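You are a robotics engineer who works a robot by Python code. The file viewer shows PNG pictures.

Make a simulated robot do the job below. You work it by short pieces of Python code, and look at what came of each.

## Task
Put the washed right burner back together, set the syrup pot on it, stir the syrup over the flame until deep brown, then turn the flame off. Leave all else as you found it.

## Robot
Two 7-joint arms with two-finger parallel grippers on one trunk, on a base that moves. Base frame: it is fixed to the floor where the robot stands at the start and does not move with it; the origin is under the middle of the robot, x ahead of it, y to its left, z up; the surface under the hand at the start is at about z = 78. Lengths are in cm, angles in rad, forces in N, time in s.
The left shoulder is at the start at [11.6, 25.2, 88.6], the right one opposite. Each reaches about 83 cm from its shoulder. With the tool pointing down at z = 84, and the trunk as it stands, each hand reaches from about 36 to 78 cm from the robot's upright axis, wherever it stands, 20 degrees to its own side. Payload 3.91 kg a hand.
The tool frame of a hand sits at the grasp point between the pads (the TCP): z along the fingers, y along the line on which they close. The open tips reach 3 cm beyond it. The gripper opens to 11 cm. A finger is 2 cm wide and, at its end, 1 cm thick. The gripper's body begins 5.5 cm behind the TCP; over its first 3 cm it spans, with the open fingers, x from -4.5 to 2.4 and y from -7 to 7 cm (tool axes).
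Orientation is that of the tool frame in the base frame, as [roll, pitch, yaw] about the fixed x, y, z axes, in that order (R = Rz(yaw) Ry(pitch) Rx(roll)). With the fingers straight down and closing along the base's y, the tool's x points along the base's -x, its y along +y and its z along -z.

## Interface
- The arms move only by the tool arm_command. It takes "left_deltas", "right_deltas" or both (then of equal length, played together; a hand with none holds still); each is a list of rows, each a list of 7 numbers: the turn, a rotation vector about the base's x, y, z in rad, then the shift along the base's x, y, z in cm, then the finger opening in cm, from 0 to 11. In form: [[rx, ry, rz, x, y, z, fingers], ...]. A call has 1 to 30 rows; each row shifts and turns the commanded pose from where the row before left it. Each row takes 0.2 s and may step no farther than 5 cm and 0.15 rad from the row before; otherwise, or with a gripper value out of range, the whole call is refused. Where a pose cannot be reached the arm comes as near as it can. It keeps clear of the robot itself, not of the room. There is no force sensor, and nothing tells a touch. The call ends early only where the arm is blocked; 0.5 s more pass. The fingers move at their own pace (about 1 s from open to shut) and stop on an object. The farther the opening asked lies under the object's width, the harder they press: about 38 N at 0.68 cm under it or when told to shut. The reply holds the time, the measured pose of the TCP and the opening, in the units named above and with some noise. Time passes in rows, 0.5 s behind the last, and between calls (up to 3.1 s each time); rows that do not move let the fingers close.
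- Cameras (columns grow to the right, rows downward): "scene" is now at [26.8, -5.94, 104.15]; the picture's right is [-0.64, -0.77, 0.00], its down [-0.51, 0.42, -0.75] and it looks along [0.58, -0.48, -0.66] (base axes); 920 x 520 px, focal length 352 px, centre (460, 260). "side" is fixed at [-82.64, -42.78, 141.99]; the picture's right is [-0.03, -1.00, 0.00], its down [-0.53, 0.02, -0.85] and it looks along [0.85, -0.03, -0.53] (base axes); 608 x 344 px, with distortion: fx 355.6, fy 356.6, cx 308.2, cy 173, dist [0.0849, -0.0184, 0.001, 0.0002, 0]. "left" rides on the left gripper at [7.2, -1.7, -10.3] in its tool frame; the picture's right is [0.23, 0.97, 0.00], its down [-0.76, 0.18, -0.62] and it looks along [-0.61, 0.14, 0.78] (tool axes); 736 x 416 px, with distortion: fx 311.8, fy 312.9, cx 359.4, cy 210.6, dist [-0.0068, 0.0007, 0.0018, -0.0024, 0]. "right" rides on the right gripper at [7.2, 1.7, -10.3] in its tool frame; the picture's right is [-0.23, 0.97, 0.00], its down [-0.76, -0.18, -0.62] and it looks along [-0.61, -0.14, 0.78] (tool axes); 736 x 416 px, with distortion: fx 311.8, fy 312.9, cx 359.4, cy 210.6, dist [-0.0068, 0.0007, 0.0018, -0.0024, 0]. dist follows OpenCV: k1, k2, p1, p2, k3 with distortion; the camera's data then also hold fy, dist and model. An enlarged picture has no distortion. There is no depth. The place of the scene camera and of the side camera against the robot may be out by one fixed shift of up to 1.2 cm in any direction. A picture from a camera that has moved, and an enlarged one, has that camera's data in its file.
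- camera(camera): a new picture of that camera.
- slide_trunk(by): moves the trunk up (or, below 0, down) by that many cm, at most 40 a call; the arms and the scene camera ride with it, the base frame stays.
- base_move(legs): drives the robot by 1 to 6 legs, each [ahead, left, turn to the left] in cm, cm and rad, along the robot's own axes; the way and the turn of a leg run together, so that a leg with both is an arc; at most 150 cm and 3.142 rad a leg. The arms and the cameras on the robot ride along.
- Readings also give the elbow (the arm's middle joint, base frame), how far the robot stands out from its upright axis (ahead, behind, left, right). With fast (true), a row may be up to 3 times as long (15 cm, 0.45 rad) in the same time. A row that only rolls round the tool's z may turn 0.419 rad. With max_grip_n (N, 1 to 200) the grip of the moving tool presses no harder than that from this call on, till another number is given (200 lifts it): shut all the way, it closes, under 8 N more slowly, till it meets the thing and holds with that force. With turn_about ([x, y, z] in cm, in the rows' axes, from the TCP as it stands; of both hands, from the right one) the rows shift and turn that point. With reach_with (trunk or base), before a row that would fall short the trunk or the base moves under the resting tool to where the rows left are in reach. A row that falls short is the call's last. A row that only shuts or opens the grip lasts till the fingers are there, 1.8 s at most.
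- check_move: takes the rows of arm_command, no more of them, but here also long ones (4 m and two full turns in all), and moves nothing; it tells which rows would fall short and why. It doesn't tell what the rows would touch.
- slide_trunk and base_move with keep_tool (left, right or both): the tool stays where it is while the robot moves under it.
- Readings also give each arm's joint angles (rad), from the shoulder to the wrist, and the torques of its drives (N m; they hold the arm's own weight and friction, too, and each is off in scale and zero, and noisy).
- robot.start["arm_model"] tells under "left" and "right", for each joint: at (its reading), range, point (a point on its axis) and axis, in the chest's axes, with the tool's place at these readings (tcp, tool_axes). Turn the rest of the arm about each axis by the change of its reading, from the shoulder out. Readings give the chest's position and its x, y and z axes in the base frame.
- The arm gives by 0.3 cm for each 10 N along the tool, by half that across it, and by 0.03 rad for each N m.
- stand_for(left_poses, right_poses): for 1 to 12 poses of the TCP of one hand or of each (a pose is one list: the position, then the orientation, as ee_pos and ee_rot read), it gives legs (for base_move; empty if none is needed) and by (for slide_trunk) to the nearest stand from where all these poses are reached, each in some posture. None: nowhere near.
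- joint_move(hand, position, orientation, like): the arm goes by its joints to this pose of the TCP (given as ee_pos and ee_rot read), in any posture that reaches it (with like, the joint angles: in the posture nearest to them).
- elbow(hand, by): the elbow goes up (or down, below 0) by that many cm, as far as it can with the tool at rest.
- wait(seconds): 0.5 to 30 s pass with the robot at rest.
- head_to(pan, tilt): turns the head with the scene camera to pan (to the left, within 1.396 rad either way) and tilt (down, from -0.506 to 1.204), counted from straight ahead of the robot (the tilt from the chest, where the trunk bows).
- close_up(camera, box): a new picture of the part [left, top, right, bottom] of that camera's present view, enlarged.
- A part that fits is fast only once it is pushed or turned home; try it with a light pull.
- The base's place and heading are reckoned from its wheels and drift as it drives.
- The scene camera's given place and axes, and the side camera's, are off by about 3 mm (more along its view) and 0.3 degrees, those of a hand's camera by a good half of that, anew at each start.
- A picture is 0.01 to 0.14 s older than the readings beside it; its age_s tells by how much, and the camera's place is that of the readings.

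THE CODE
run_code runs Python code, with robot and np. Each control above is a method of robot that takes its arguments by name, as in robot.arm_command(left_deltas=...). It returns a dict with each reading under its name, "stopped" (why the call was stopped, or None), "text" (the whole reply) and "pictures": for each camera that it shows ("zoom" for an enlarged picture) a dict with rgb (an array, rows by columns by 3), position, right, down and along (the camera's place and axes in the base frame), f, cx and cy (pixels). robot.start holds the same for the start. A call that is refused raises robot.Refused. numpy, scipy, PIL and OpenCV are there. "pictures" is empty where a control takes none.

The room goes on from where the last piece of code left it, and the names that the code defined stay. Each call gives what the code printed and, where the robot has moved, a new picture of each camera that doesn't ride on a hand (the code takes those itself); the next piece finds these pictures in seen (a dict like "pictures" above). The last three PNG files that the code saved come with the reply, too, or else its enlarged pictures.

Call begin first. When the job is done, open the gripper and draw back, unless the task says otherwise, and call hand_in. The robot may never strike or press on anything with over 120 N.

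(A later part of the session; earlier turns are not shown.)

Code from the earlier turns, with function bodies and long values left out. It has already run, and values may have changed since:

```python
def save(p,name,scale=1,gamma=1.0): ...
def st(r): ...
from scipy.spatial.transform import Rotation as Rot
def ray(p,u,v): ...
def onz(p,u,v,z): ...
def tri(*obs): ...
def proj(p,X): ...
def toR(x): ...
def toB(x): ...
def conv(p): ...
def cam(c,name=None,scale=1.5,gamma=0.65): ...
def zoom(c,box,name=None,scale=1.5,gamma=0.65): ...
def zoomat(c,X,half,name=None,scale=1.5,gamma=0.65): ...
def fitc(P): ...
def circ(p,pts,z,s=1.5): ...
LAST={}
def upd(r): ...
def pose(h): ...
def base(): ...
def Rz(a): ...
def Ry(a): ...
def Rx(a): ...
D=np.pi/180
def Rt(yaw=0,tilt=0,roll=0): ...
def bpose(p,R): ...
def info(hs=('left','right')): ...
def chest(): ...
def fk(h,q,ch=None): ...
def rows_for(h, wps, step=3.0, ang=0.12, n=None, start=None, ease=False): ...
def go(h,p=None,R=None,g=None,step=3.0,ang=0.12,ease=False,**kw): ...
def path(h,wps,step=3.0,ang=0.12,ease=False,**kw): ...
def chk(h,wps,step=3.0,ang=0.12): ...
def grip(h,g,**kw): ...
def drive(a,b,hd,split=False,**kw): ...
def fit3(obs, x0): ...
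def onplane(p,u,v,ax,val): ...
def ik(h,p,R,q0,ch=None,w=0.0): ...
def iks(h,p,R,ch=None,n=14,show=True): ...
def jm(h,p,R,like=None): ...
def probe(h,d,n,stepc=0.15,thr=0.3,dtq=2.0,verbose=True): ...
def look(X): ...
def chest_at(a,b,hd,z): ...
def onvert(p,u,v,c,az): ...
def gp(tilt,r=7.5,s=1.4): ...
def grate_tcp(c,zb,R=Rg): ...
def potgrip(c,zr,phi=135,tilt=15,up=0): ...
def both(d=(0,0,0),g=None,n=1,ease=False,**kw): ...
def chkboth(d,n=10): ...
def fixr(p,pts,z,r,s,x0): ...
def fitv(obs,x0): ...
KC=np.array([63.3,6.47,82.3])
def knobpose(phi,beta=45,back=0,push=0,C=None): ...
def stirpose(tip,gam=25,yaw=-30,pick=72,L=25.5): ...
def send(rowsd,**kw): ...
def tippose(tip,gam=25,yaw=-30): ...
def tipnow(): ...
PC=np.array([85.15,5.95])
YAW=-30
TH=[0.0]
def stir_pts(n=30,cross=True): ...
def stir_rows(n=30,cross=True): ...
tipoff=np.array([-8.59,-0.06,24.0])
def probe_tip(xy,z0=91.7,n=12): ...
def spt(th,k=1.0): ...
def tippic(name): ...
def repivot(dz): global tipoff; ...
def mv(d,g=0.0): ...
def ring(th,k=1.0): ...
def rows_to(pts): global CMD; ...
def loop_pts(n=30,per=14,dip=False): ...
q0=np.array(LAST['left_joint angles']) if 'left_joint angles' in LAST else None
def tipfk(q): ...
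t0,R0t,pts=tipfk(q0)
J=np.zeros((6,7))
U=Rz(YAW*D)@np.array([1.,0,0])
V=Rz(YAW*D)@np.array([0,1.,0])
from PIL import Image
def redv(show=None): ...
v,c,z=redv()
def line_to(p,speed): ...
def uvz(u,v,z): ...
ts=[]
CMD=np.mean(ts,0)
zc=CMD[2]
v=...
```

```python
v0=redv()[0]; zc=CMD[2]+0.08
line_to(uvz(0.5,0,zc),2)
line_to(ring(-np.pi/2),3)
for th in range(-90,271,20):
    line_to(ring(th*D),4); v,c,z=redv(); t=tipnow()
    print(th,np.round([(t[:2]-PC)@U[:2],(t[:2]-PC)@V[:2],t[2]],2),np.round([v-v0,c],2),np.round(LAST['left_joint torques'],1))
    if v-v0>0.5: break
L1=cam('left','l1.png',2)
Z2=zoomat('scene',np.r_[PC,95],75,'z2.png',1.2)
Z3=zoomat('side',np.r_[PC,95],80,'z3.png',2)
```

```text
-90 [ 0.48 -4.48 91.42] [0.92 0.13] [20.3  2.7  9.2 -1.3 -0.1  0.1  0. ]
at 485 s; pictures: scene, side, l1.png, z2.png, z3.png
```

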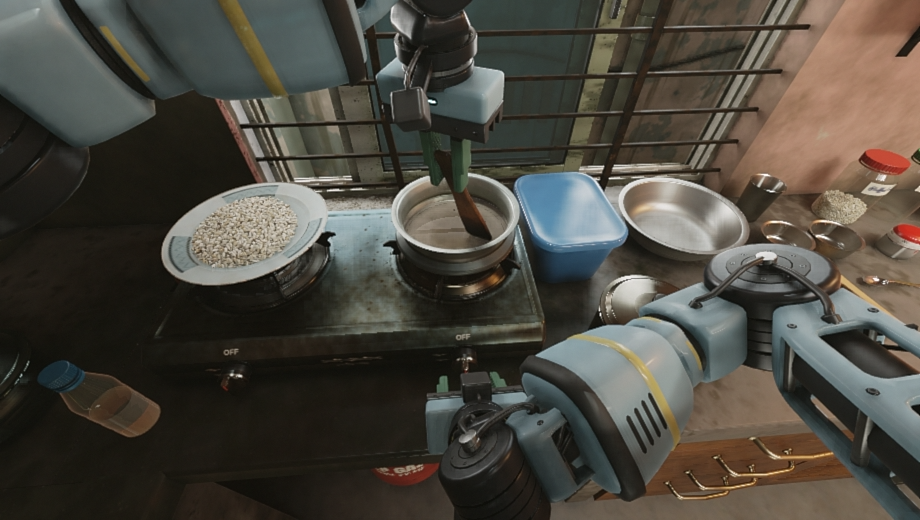

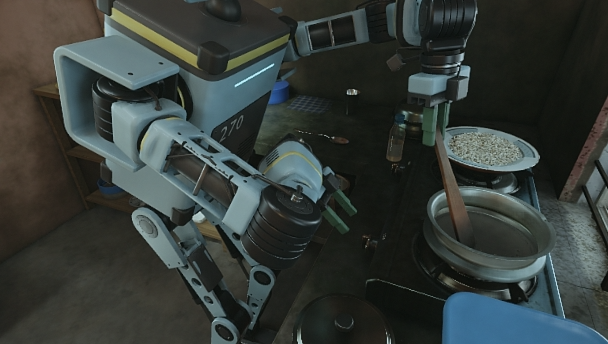

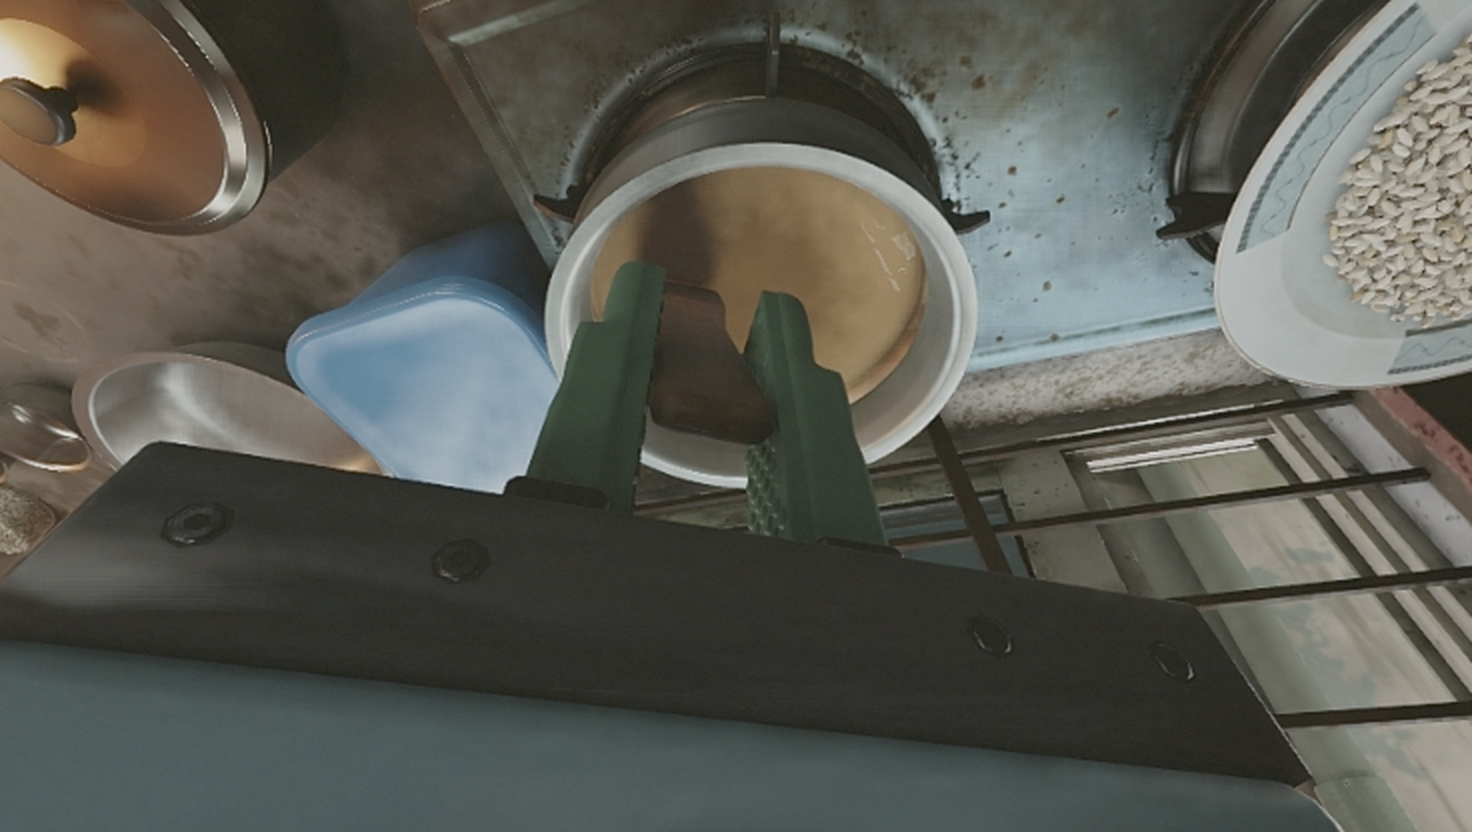

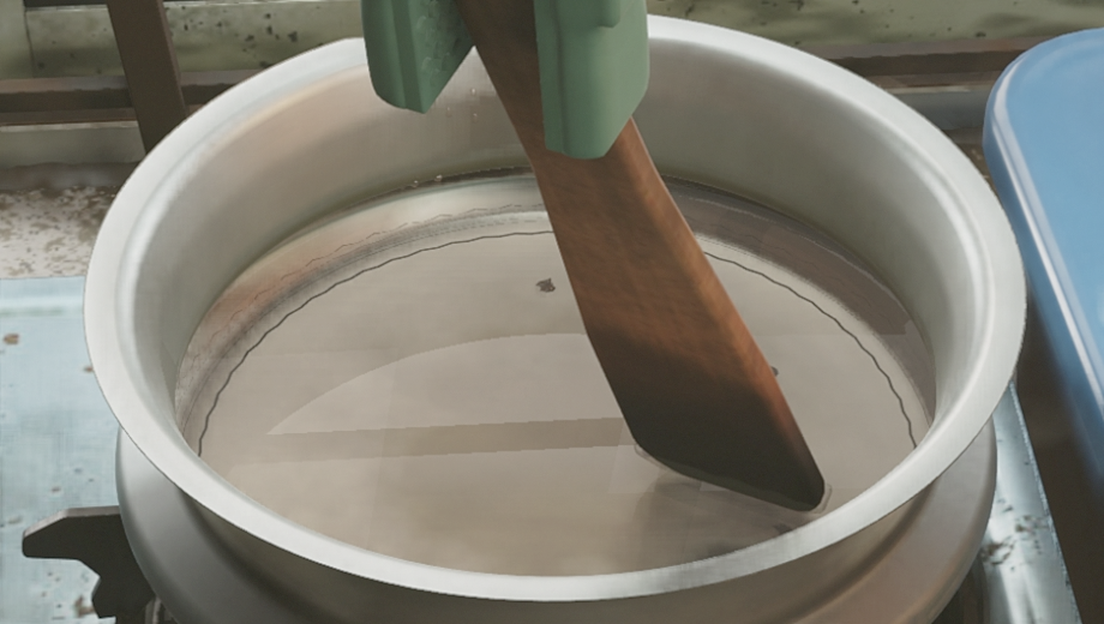

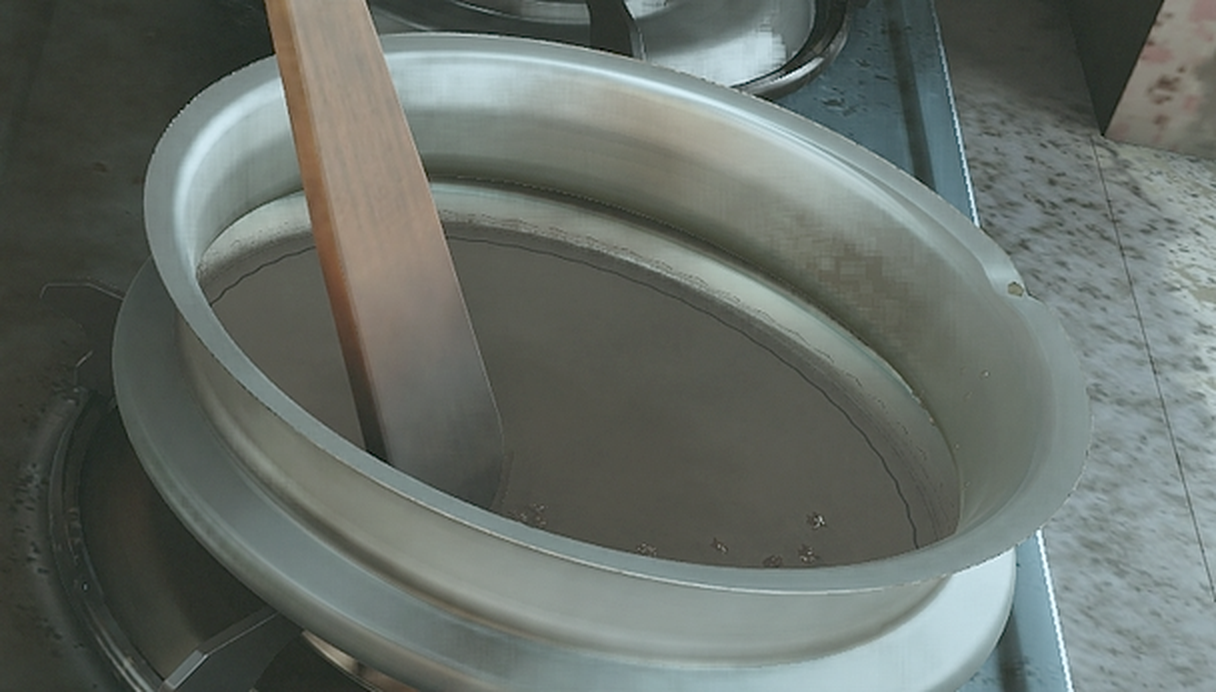

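```python
def ring(th,k=1.0):
    uv=np.array([0.4+4.2*k*np.cos(th),3.4*k*np.sin(th),0]); return np.r_[PC,CMD[2]]+Rz(YAW*D)@uv
line_to(uvz(0.0,0,CMD[2]),3)
def reprobe(clear=0.3):
    global CMD
    p,lag=probe('left',[0,0,-1],12,stepc=0.1,thr=0.3,dtq=1.2,verbose=False)
    ts=[]
    for i in range(2): upd(robot.wait(seconds=0.5)); ts.append(tipnow())
    print('contact',np.mean(ts,0)); repivot(91.08-np.mean(ts,0)[2])
    send({'left':[mv([0,0,0.15]),mv([0,0,clear-0.1])]})
    ts=[]
    for i in range(3): upd(robot.wait(seconds=0.5)); ts.append(tipnow())
    CMD=np.mean(ts,0); print('CMD',CMD)
reprobe(0.3)
v0=redv()[0]; print(v0)
TH[0]=0; line_to(ring(0),4)
for i in range(4):
    send({'left':rows_to(loop_pts(per=12,dip=(i==1)))}); print(np.round(tipnow(),2),np.round(CMD,2),np.round(redv()[0]-v0,2))
T1=tippic('t1.png')
Z2=zoomat('scene',np.r_[PC,93],60,'z2.png',1.2)
```

```text
contact [85.45  5.86 90.96]
pivot 0.5511370178135737 [-9.91 -0.06 23.48]
CMD [85.54  5.78 91.31]
130.97826086956522
[84.07  9.3  91.26] [83.93  9.28 91.31] 0.22
[84.23  2.69 91.12] [84.19  2.6  91.31] 2.23
[89.03  6.84 91.29] [89.01  6.9  91.31] 2.23
[81.4   7.23 91.24] [81.59  7.19 91.31] 2.23
at 520 s; pictures: scene, side, t1.png, z2.png
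```

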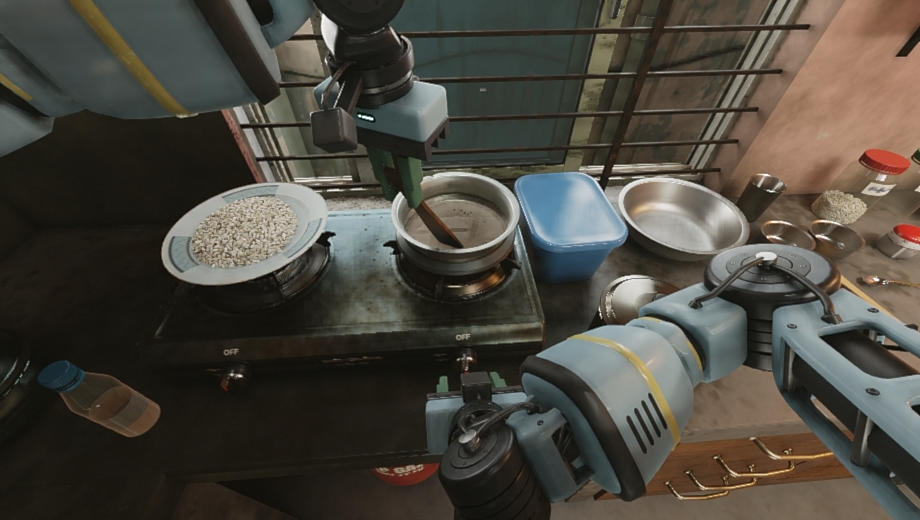

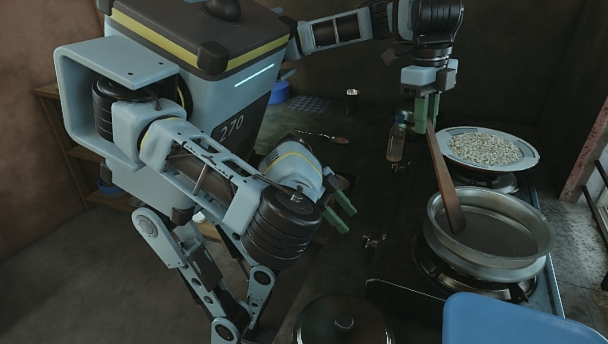

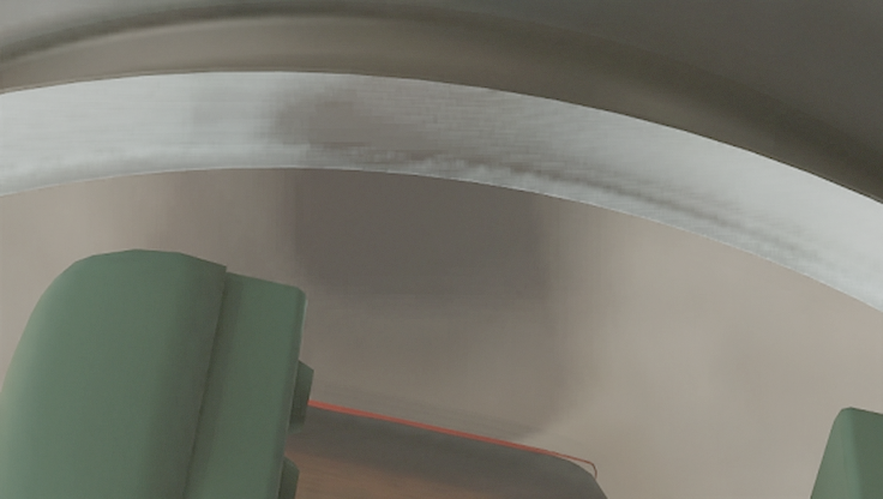

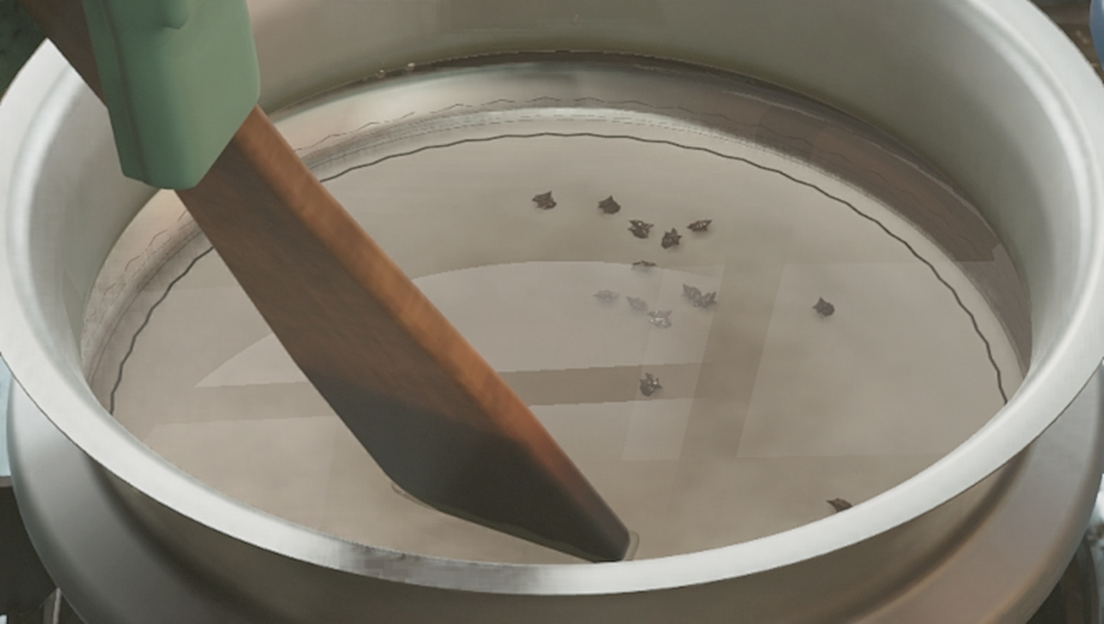

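```python
line_to(uvz(0.5,0,CMD[2]),3)
reprobe(0.1)
from PIL import ImageDraw
tiles=[]
zc=CMD[2]
for dz in (0,0.3,0.6,0.8,1.0,1.2):
    line_to(np.r_[CMD[:2],zc+dz],2); upd(robot.wait(seconds=1.0))
    z=zoomat('scene',np.r_[CMD[:2],91.5]+np.array([-0.7,0,0]),26)
    im=Image.fromarray((255*(z['rgb']/255.)**0.6).astype(np.uint8)).resize((690,390))
    ImageDraw.Draw(im).text((5,5),'above bottom %.2f'%(tipnow()[2]-91.08),fill=(255,0,0),font_size=22); tiles.append(np.array(im))
Image.fromarray(np.vstack([np.hstack(tiles[0:2]),np.hstack(tiles[2:4]),np.hstack(tiles[4:6])])).save('m.png')
```

```text
contact [85.59  5.64 90.88]
pivot 0.9101144909768524 [-10.28  -0.06  23.32]
CMD [85.87  5.47 91.08]
at 537 s; pictures: scene, side, m.png
```

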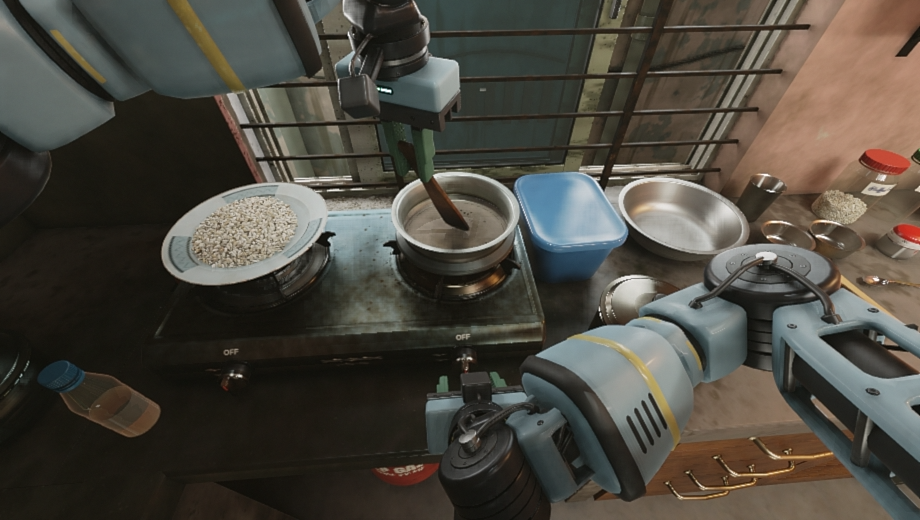

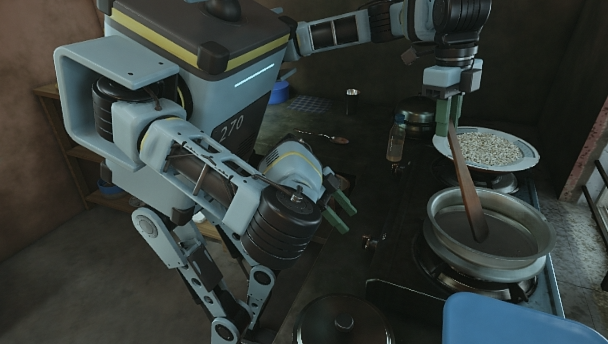

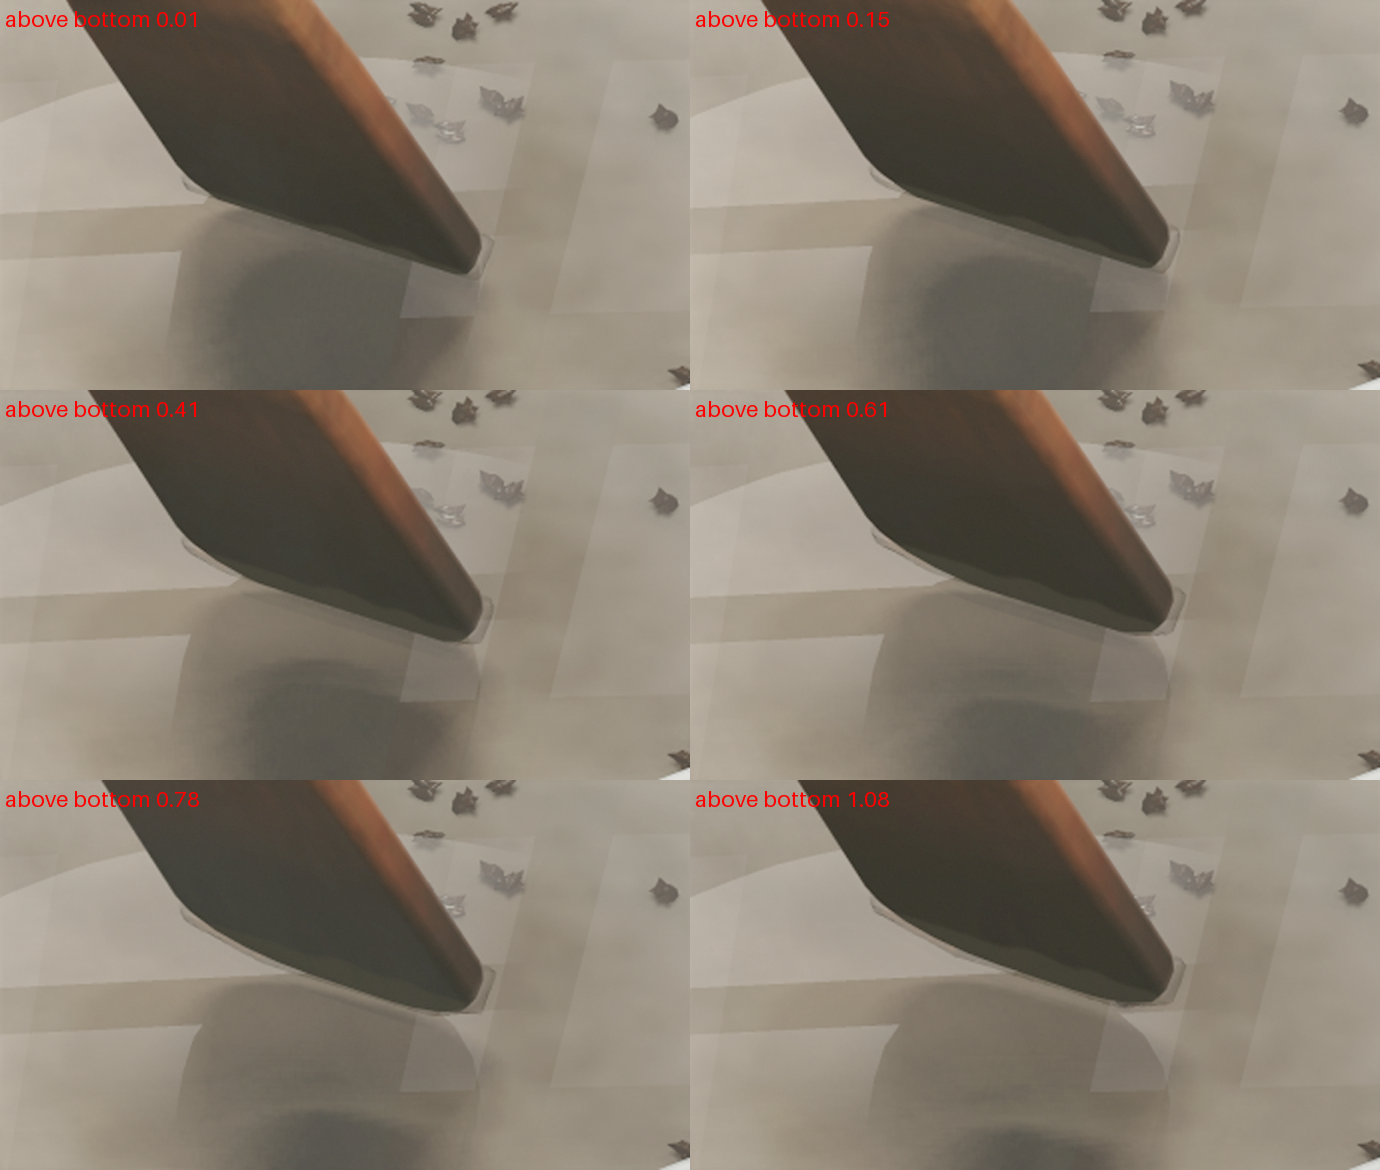

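```python
line_to(np.r_[CMD[:2],91.38],2)
upd(robot.wait(seconds=0.5)); print(tipnow())
def cyc(revs=3,n=30,th0=np.pi/2):
    w=np.ones(n); w[0]=w[-1]=0.4; w[1]=w[-2]=0.8
    return [ring(t) for t in th0+np.cumsum(w)/w.sum()*2*np.pi*revs]
v0=redv()[0]; print(v0)
line_to(ring(np.pi/2),3); print(np.round(tipnow(),2),np.round(redv()[0]-v0,2))
for revs in (2,2,3,3):
    send({'left':rows_to(cyc(revs))}); print(revs,np.round(tipnow(),2),np.round(CMD,2),np.round(redv()[0]-v0,2))
T1=tippic('t1.png')
Z2=zoomat('scene',np.r_[PC,93],60,'z2.png',1.2)
```

```text
[85.96  5.52 91.27]
133.20652173913044
[87.21  8.64 91.32] 0.0
2 [87.08  8.72 91.11] [87.2   8.69 91.38] 3.21
2 [87.18  8.69 91.3 ] [87.2   8.69 91.38] 3.15
3 [87.17  8.86 91.23] [87.2   8.69 91.38] 3.15
3 [87.18  8.87 91.21] [87.2   8.69 91.38] 3.75
at 567 s; pictures: scene, side, t1.png, z2.png
```

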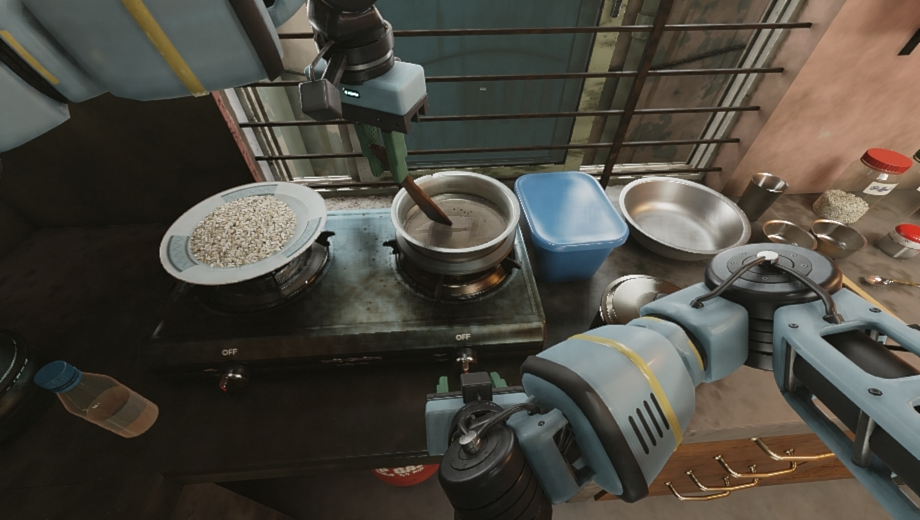

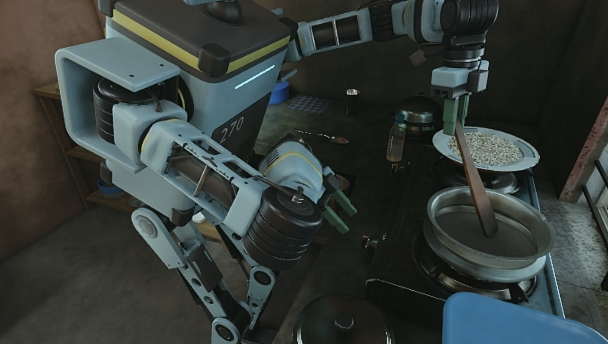

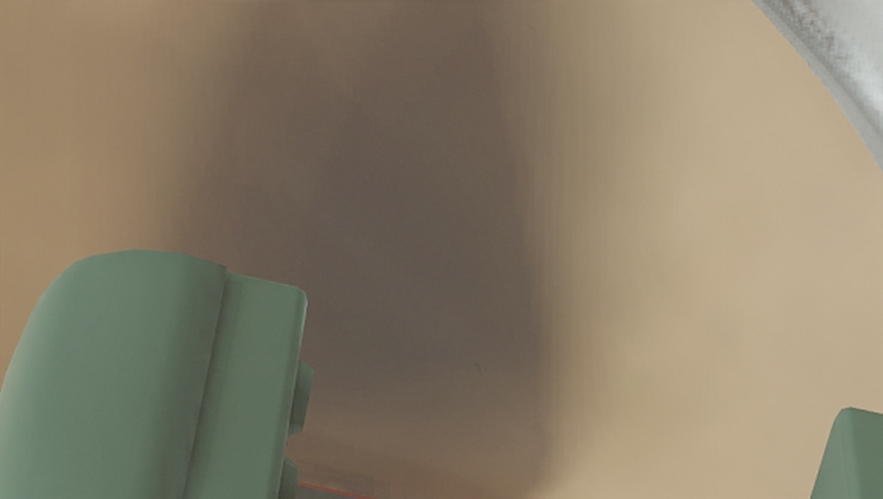

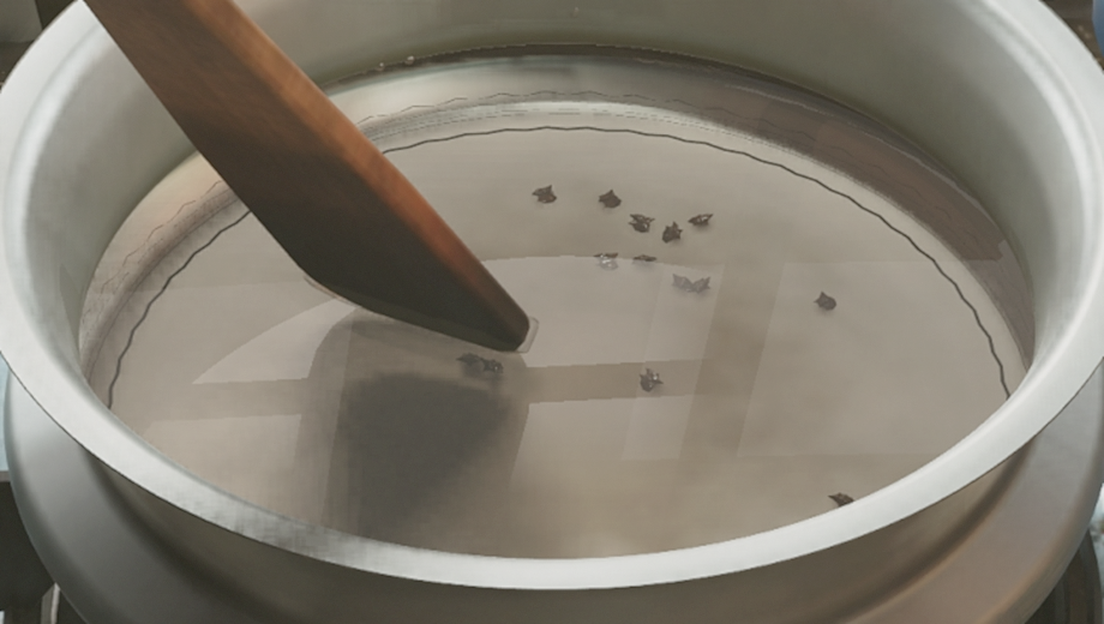

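```python
import cv2
line_to(uvz(0.0,0,CMD[2]),3)
reprobe(0.35)
ZB=CMD[2]-0.3   # commanded height at which the blade just touches
print('ZB',ZB)
def ring(th,k=1.0):
    return uvz(0.8+4.0*np.cos(th),3.3*np.sin(th),ZB+0.32-0.16*np.sin(th+0.25))
def cyc(revs=3,n=30,th0=np.pi):
    w=np.ones(n); w[0]=w[-1]=0.4; w[1]=w[-2]=0.8
    return [ring(t) for t in th0+np.cumsum(w)/w.sum()*2*np.pi*revs]
def hpic():
    z=conv(robot.close_up(camera='left',box=[315,190,395,235])['pictures']['zoom'])
    g=cv2.GaussianBlur(z['rgb'].astype(np.float32).mean(2),(0,0),2.5); g=np.log(g+5)
    return g-cv2.GaussianBlur(g,(0,0),14), z
def hshift(ref):
    g,z=hpic(); T=ref[150:310,170:480]
    m=cv2.matchTemplate(g,T,cv2.TM_CCOEFF_NORMED); _,c,_,(x,y)=cv2.minMaxLoc(m)
    return (150-y)/9.2,round(c,2)
a=CMD.copy(); line_to(np.r_[ring(0)[:2],a[2]],3)
send({'left':rows_to(cyc(0.5,n=10,th0=0))})
HREF,zz=hpic(); save(zz,'h0.png',1.2,0.5); v0=redv()[0]; print(v0)
for revs in (2,2,3,3):
    send({'left':rows_to(cyc(revs))}); print(revs,np.round(tipnow(),2),np.round(CMD,2),np.round(redv()[0]-v0,2),hshift(HREF))
L1=cam('left','l1.png',2)
Z2=zoomat('scene',np.r_[PC,93],60,'z2.png',1.2)
```

```text
contact [85.08  6.05 90.6 ]
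pivot 2.0738221644147234 [-11.12  -0.06  22.94]
CMD [85.75  5.6  91.24]
ZB 90.94158968202763
137.0108695652174
2 [82.33  7.51 91.4 ] [82.38  7.55 91.3 ] 0.0 (-0.10869565217391305, 0.89)
2 [82.49  7.53 91.38] [82.38  7.55 91.3 ] 0.33 (0.32608695652173914, 0.98)
3 [82.4   7.65 91.37] [82.38  7.55 91.3 ] 2.17 (0.6521739130434783, 0.64)
3 [82.52  7.57 91.33] [82.38  7.55 91.3 ] 2.17 (0.6521739130434783, 0.68)
at 606 s; pictures: scene, side, h0.png, l1.png, z2.png
```

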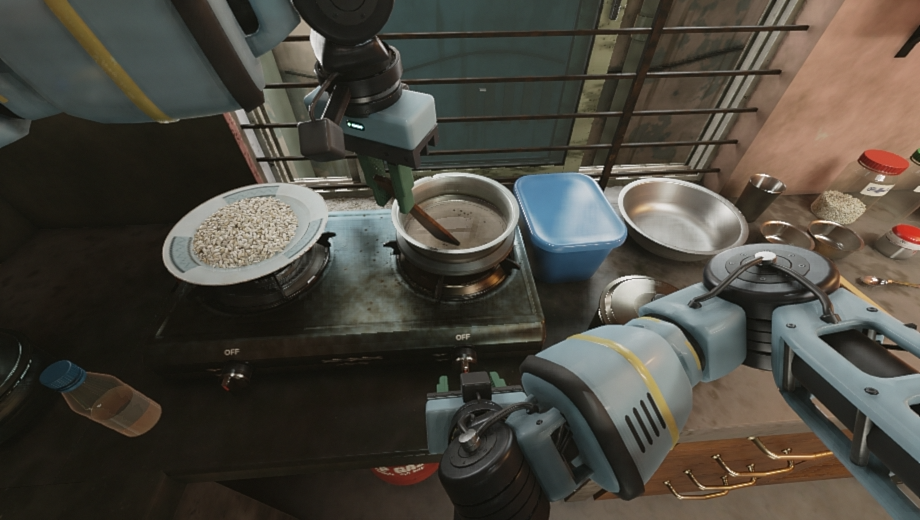

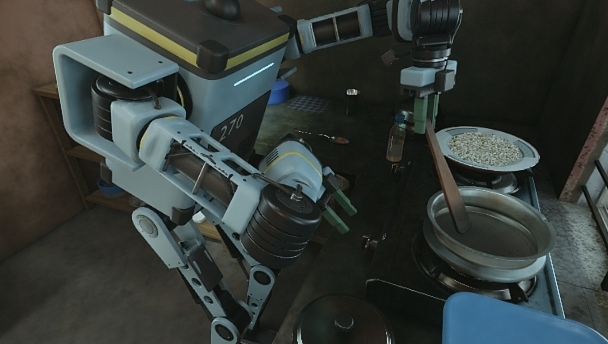

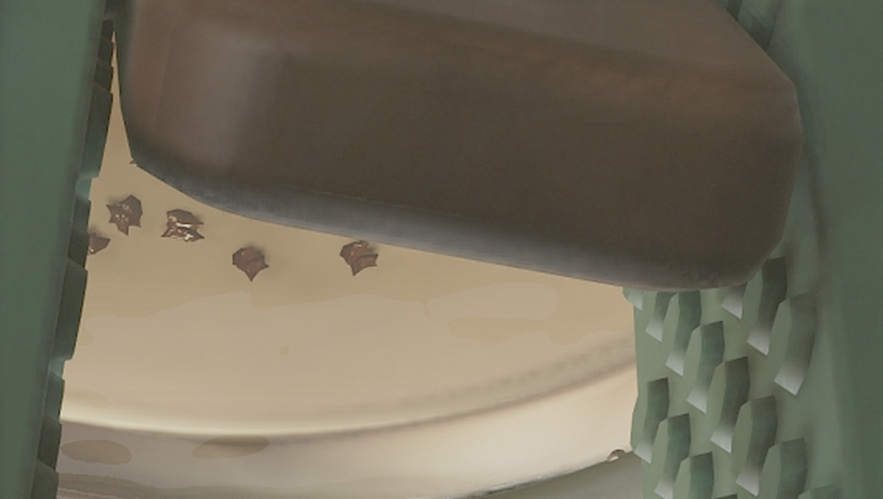

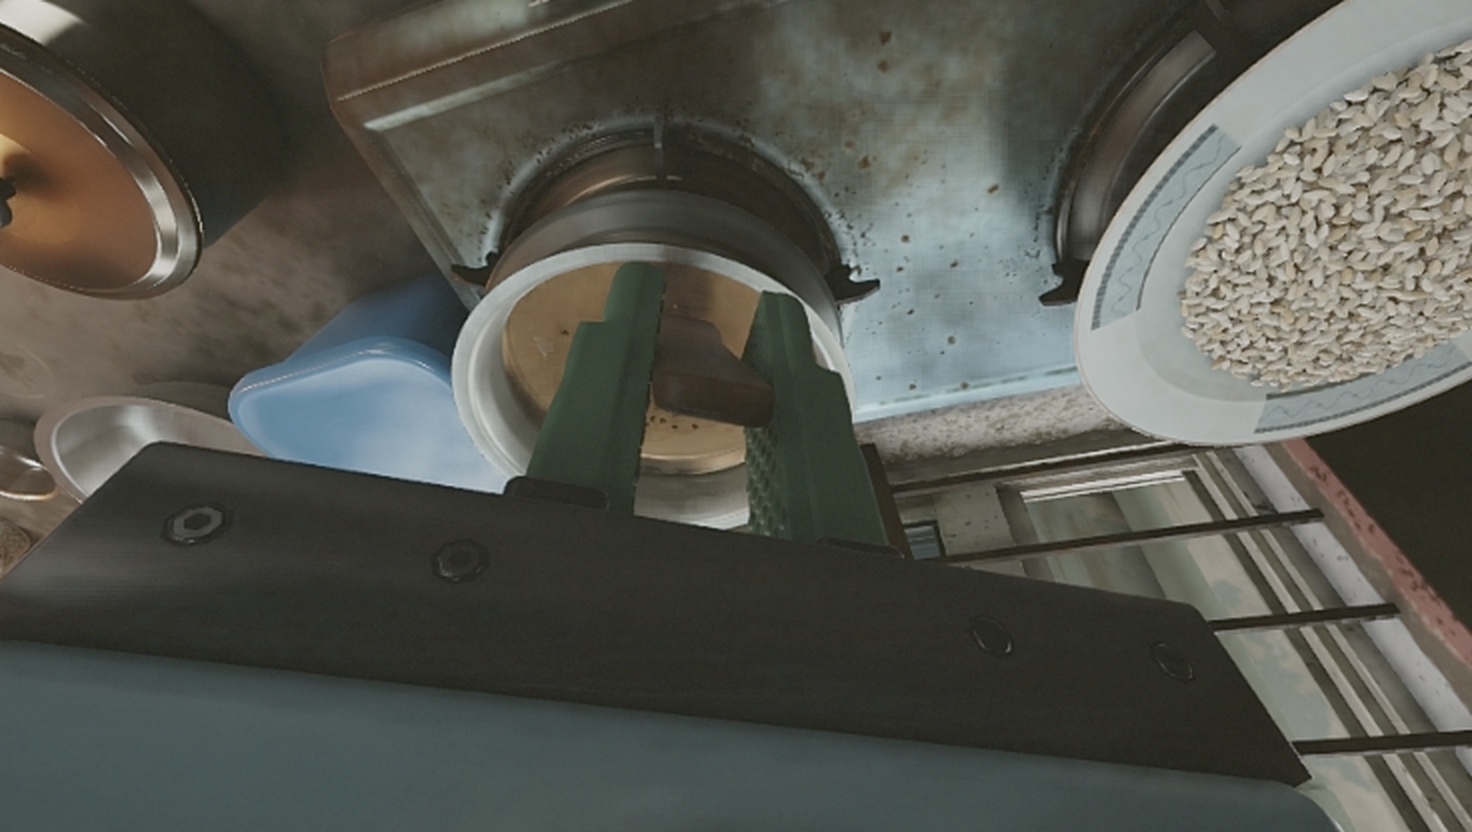

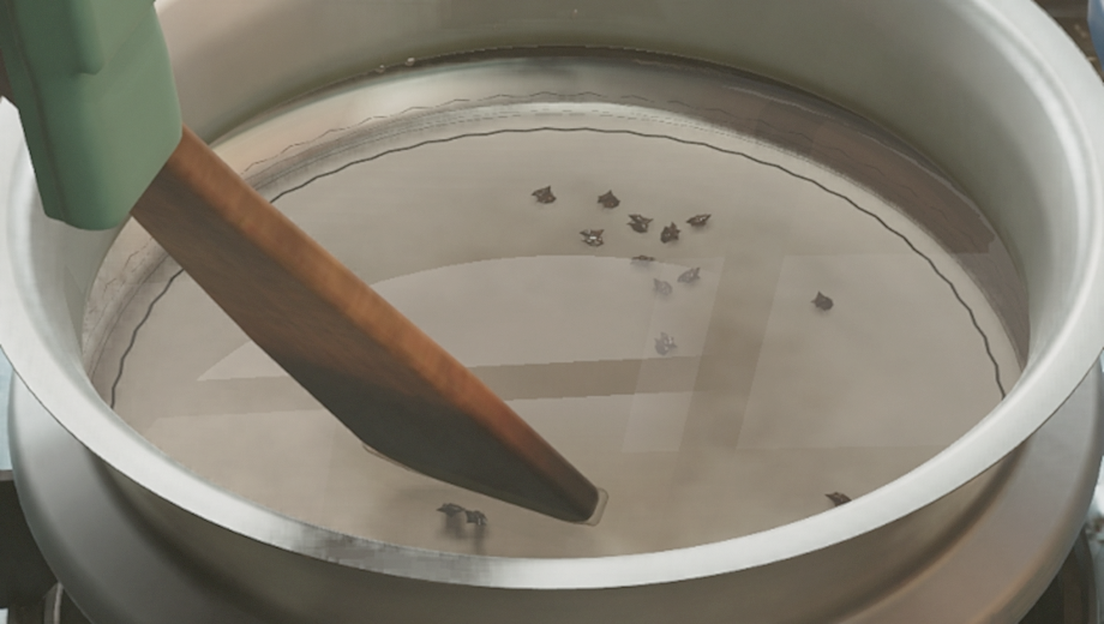

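```python
Rr=cam('right')
print('knob px',proj(Rr,np.array([61.7,6.48,82.3])),proj(Rr,np.array([63.1,6.48,82.3])))
path('right',[knobpose(-22,45,6.5)+(6.2,),knobpose(-45,45,5)+(6.2,)])
info(['right'])
Rr=cam('right')
im=Image.fromarray((255*(Rr['rgb']/255.)**0.55).astype(np.uint8)).resize((1472,832),Image.LANCZOS); dr=ImageDraw.Draw(im)
for a_,r_ in ((63.1,2.15),):
    for t in np.linspace(0,2*np.pi,24,endpoint=False):
        u,v=proj(Rr,np.array([a_,6.48+r_*np.cos(t),82.3+r_*np.sin(t)]))[0]*2; dr.ellipse([u-2,v-2,u+2,v+2],fill=(0,255,0))
im.save('r0.png')
Z3=zoomat('side',KC,50,'z3.png',2,0.5)
```

```text
knob px [[356.36  94.26]] [[360.   104.33]]
t 608.0 stopped None base 18.8 10.1 -0.7deg trunk [-44.3, 7.2] out [55.6, 28.0, 40.0, 53.0]
  right [58.4   3.05 85.87] z [ 0.71  0.5  -0.5 ] y [0.01 0.71 0.71] w 6.21 elb [ 45.35 -35.91 103.74] 
     q [1.403, 0.754, -1.874, 2.272, -0.271, -1.012, 2.456] tq [11.92, 1.29, 6.55, 3.95, -0.77, 0.28, -0.07]
at 609 s; pictures: scene, side, r0.png, z3.png
```

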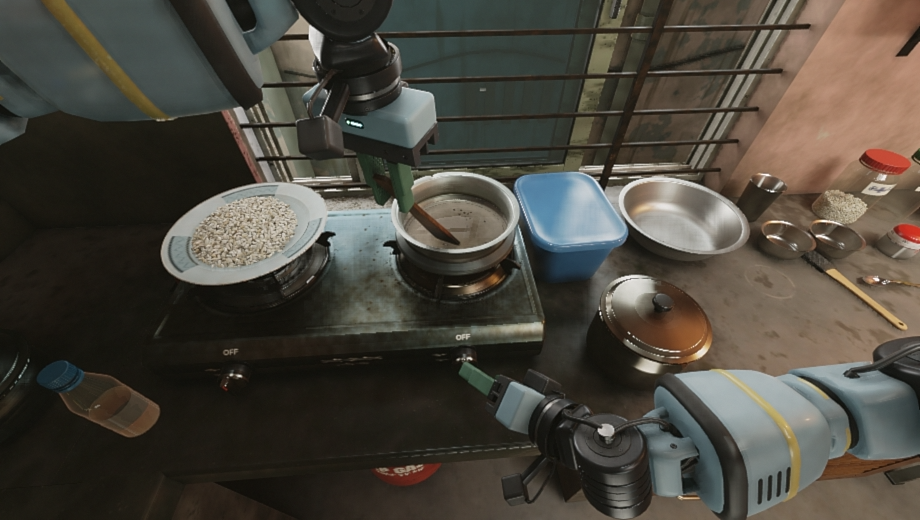

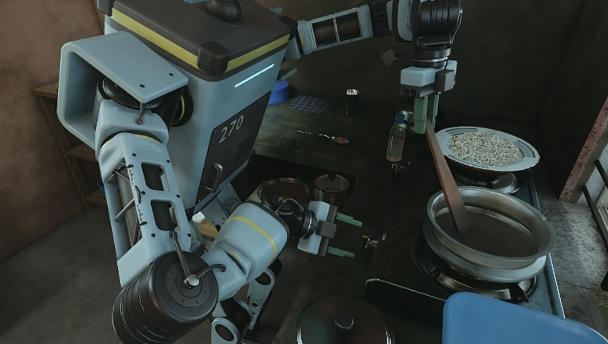

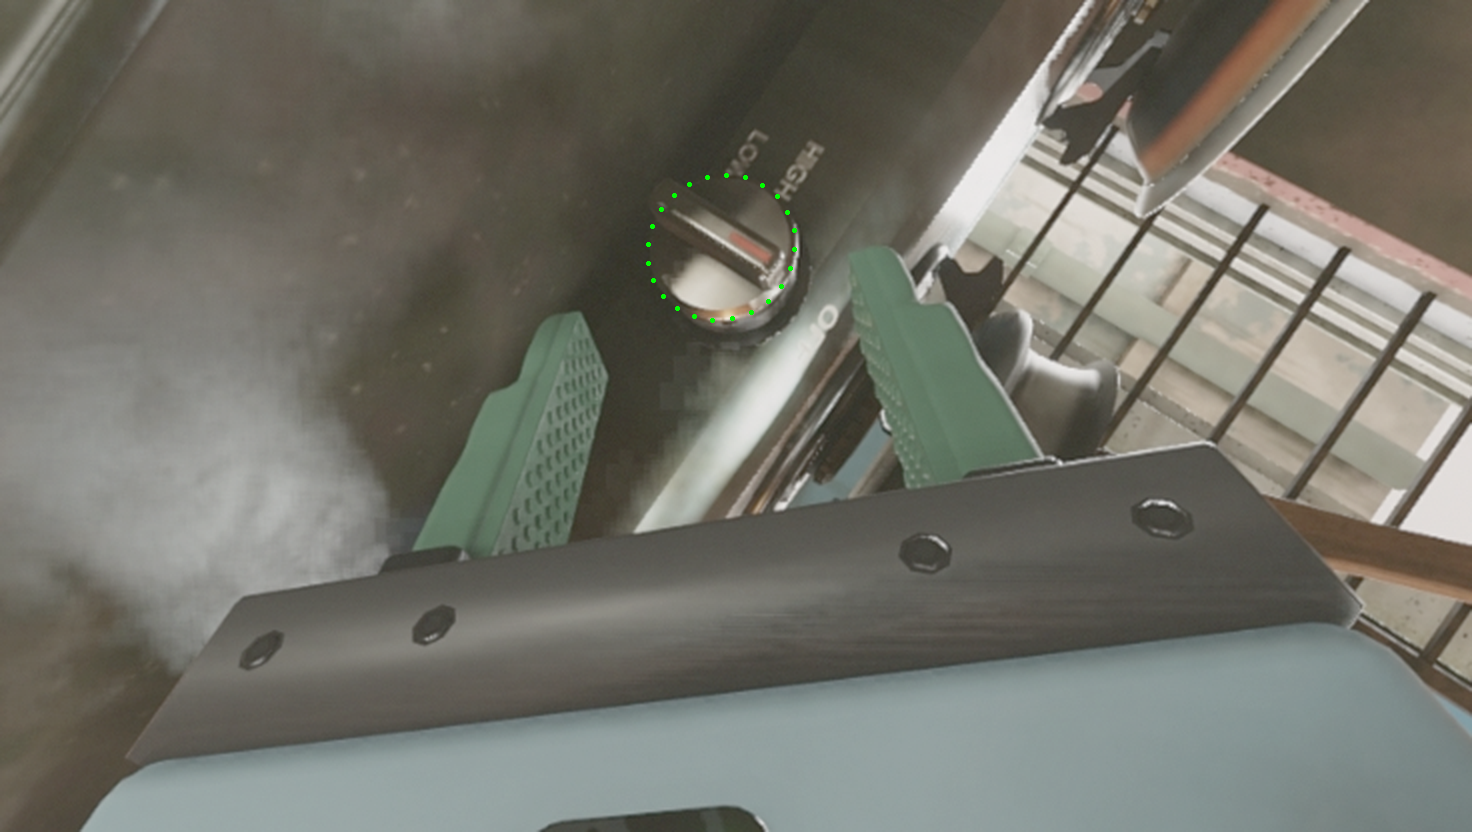

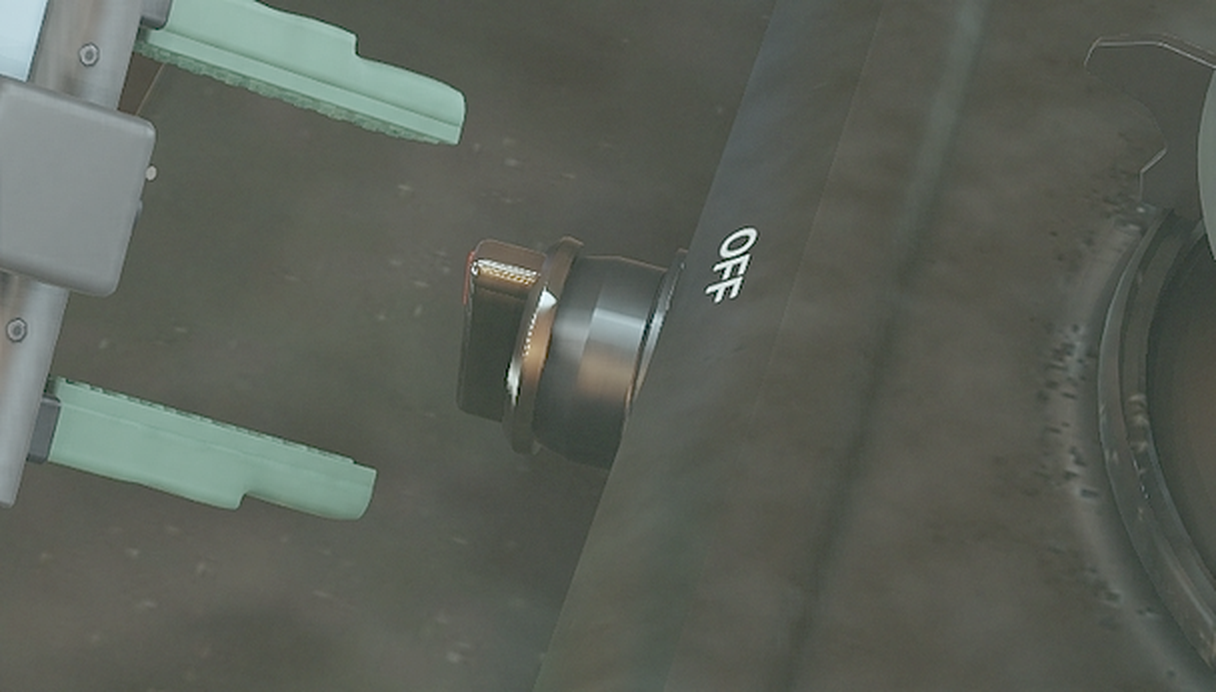

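```python
go('right',*knobpose(-45,45,3.5),5.4,step=1.0)
go('right',*knobpose(-45,45,0.2),5.4,step=0.8)
info(['right'])
grip('right',0.0,max_grip_n=25)
info(['right'])
K0=zoom('right',[260,80,480,204],'k0.png',1.5,0.55)
tq0=np.array(LAST['right_joint torques'])
path('right',[knobpose(ph,45,0.2) for ph in (-41,-37,-33)])
info(['right'])
K1=zoom('right',[260,80,480,204],'k1.png',1.5,0.55)
Z3=zoomat('side',KC,50,'z3.png',2,0.5)
```

```text
t 610.7 stopped None base 18.8 10.1 -0.7deg trunk [-44.3, 7.2] out [55.6, 28.0, 40.0, 50.1]
  right [61.62  5.39 83.21] z [ 0.71  0.5  -0.51] y [0.   0.71 0.7 ] w 5.39 elb [ 47.33 -33.41 102.8 ] 
     q [1.403, 0.651, -1.862, 2.105, -0.255, -0.948, 2.477] tq [13.48, 0.32, 7.05, 3.7, -0.63, 0.08, -0.12]
t 611.7 stopped None base 18.8 10.1 -0.7deg trunk [-44.3, 7.2] out [55.6, 28.0, 40.0, 50.1]
  right [61.59  5.48 83.52] z [ 0.71  0.5  -0.5 ] y [-0.    0.71  0.71] w 4.24 elb [ 47.22 -33.52 102.79] 
     q [1.401, 0.651, -1.861, 2.105, -0.26, -0.944, 2.477] tq [11.2, 2.36, 5.11, 1.9, -0.02, -0.29, -0.09]
t 612.7 stopped None base 18.8 10.1 -0.7deg trunk [-44.3, 7.2] out [55.6, 28.0, 40.0, 47.8]
  right [61.59  5.69 83.73] z [ 0.71  0.39 -0.59] y [-0.    0.84  0.55] w 4.24 elb [ 49.36 -31.   104.39] 
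     q [1.492, 0.571, -1.911, 2.119, -0.073, -1.115, 2.314] tq [11.83, 2.35, 4.42, 0.76, 0.39, -0.87, -0.17]
at 613 s; pictures: scene, side, k0.png, k1.png, z3.png
```

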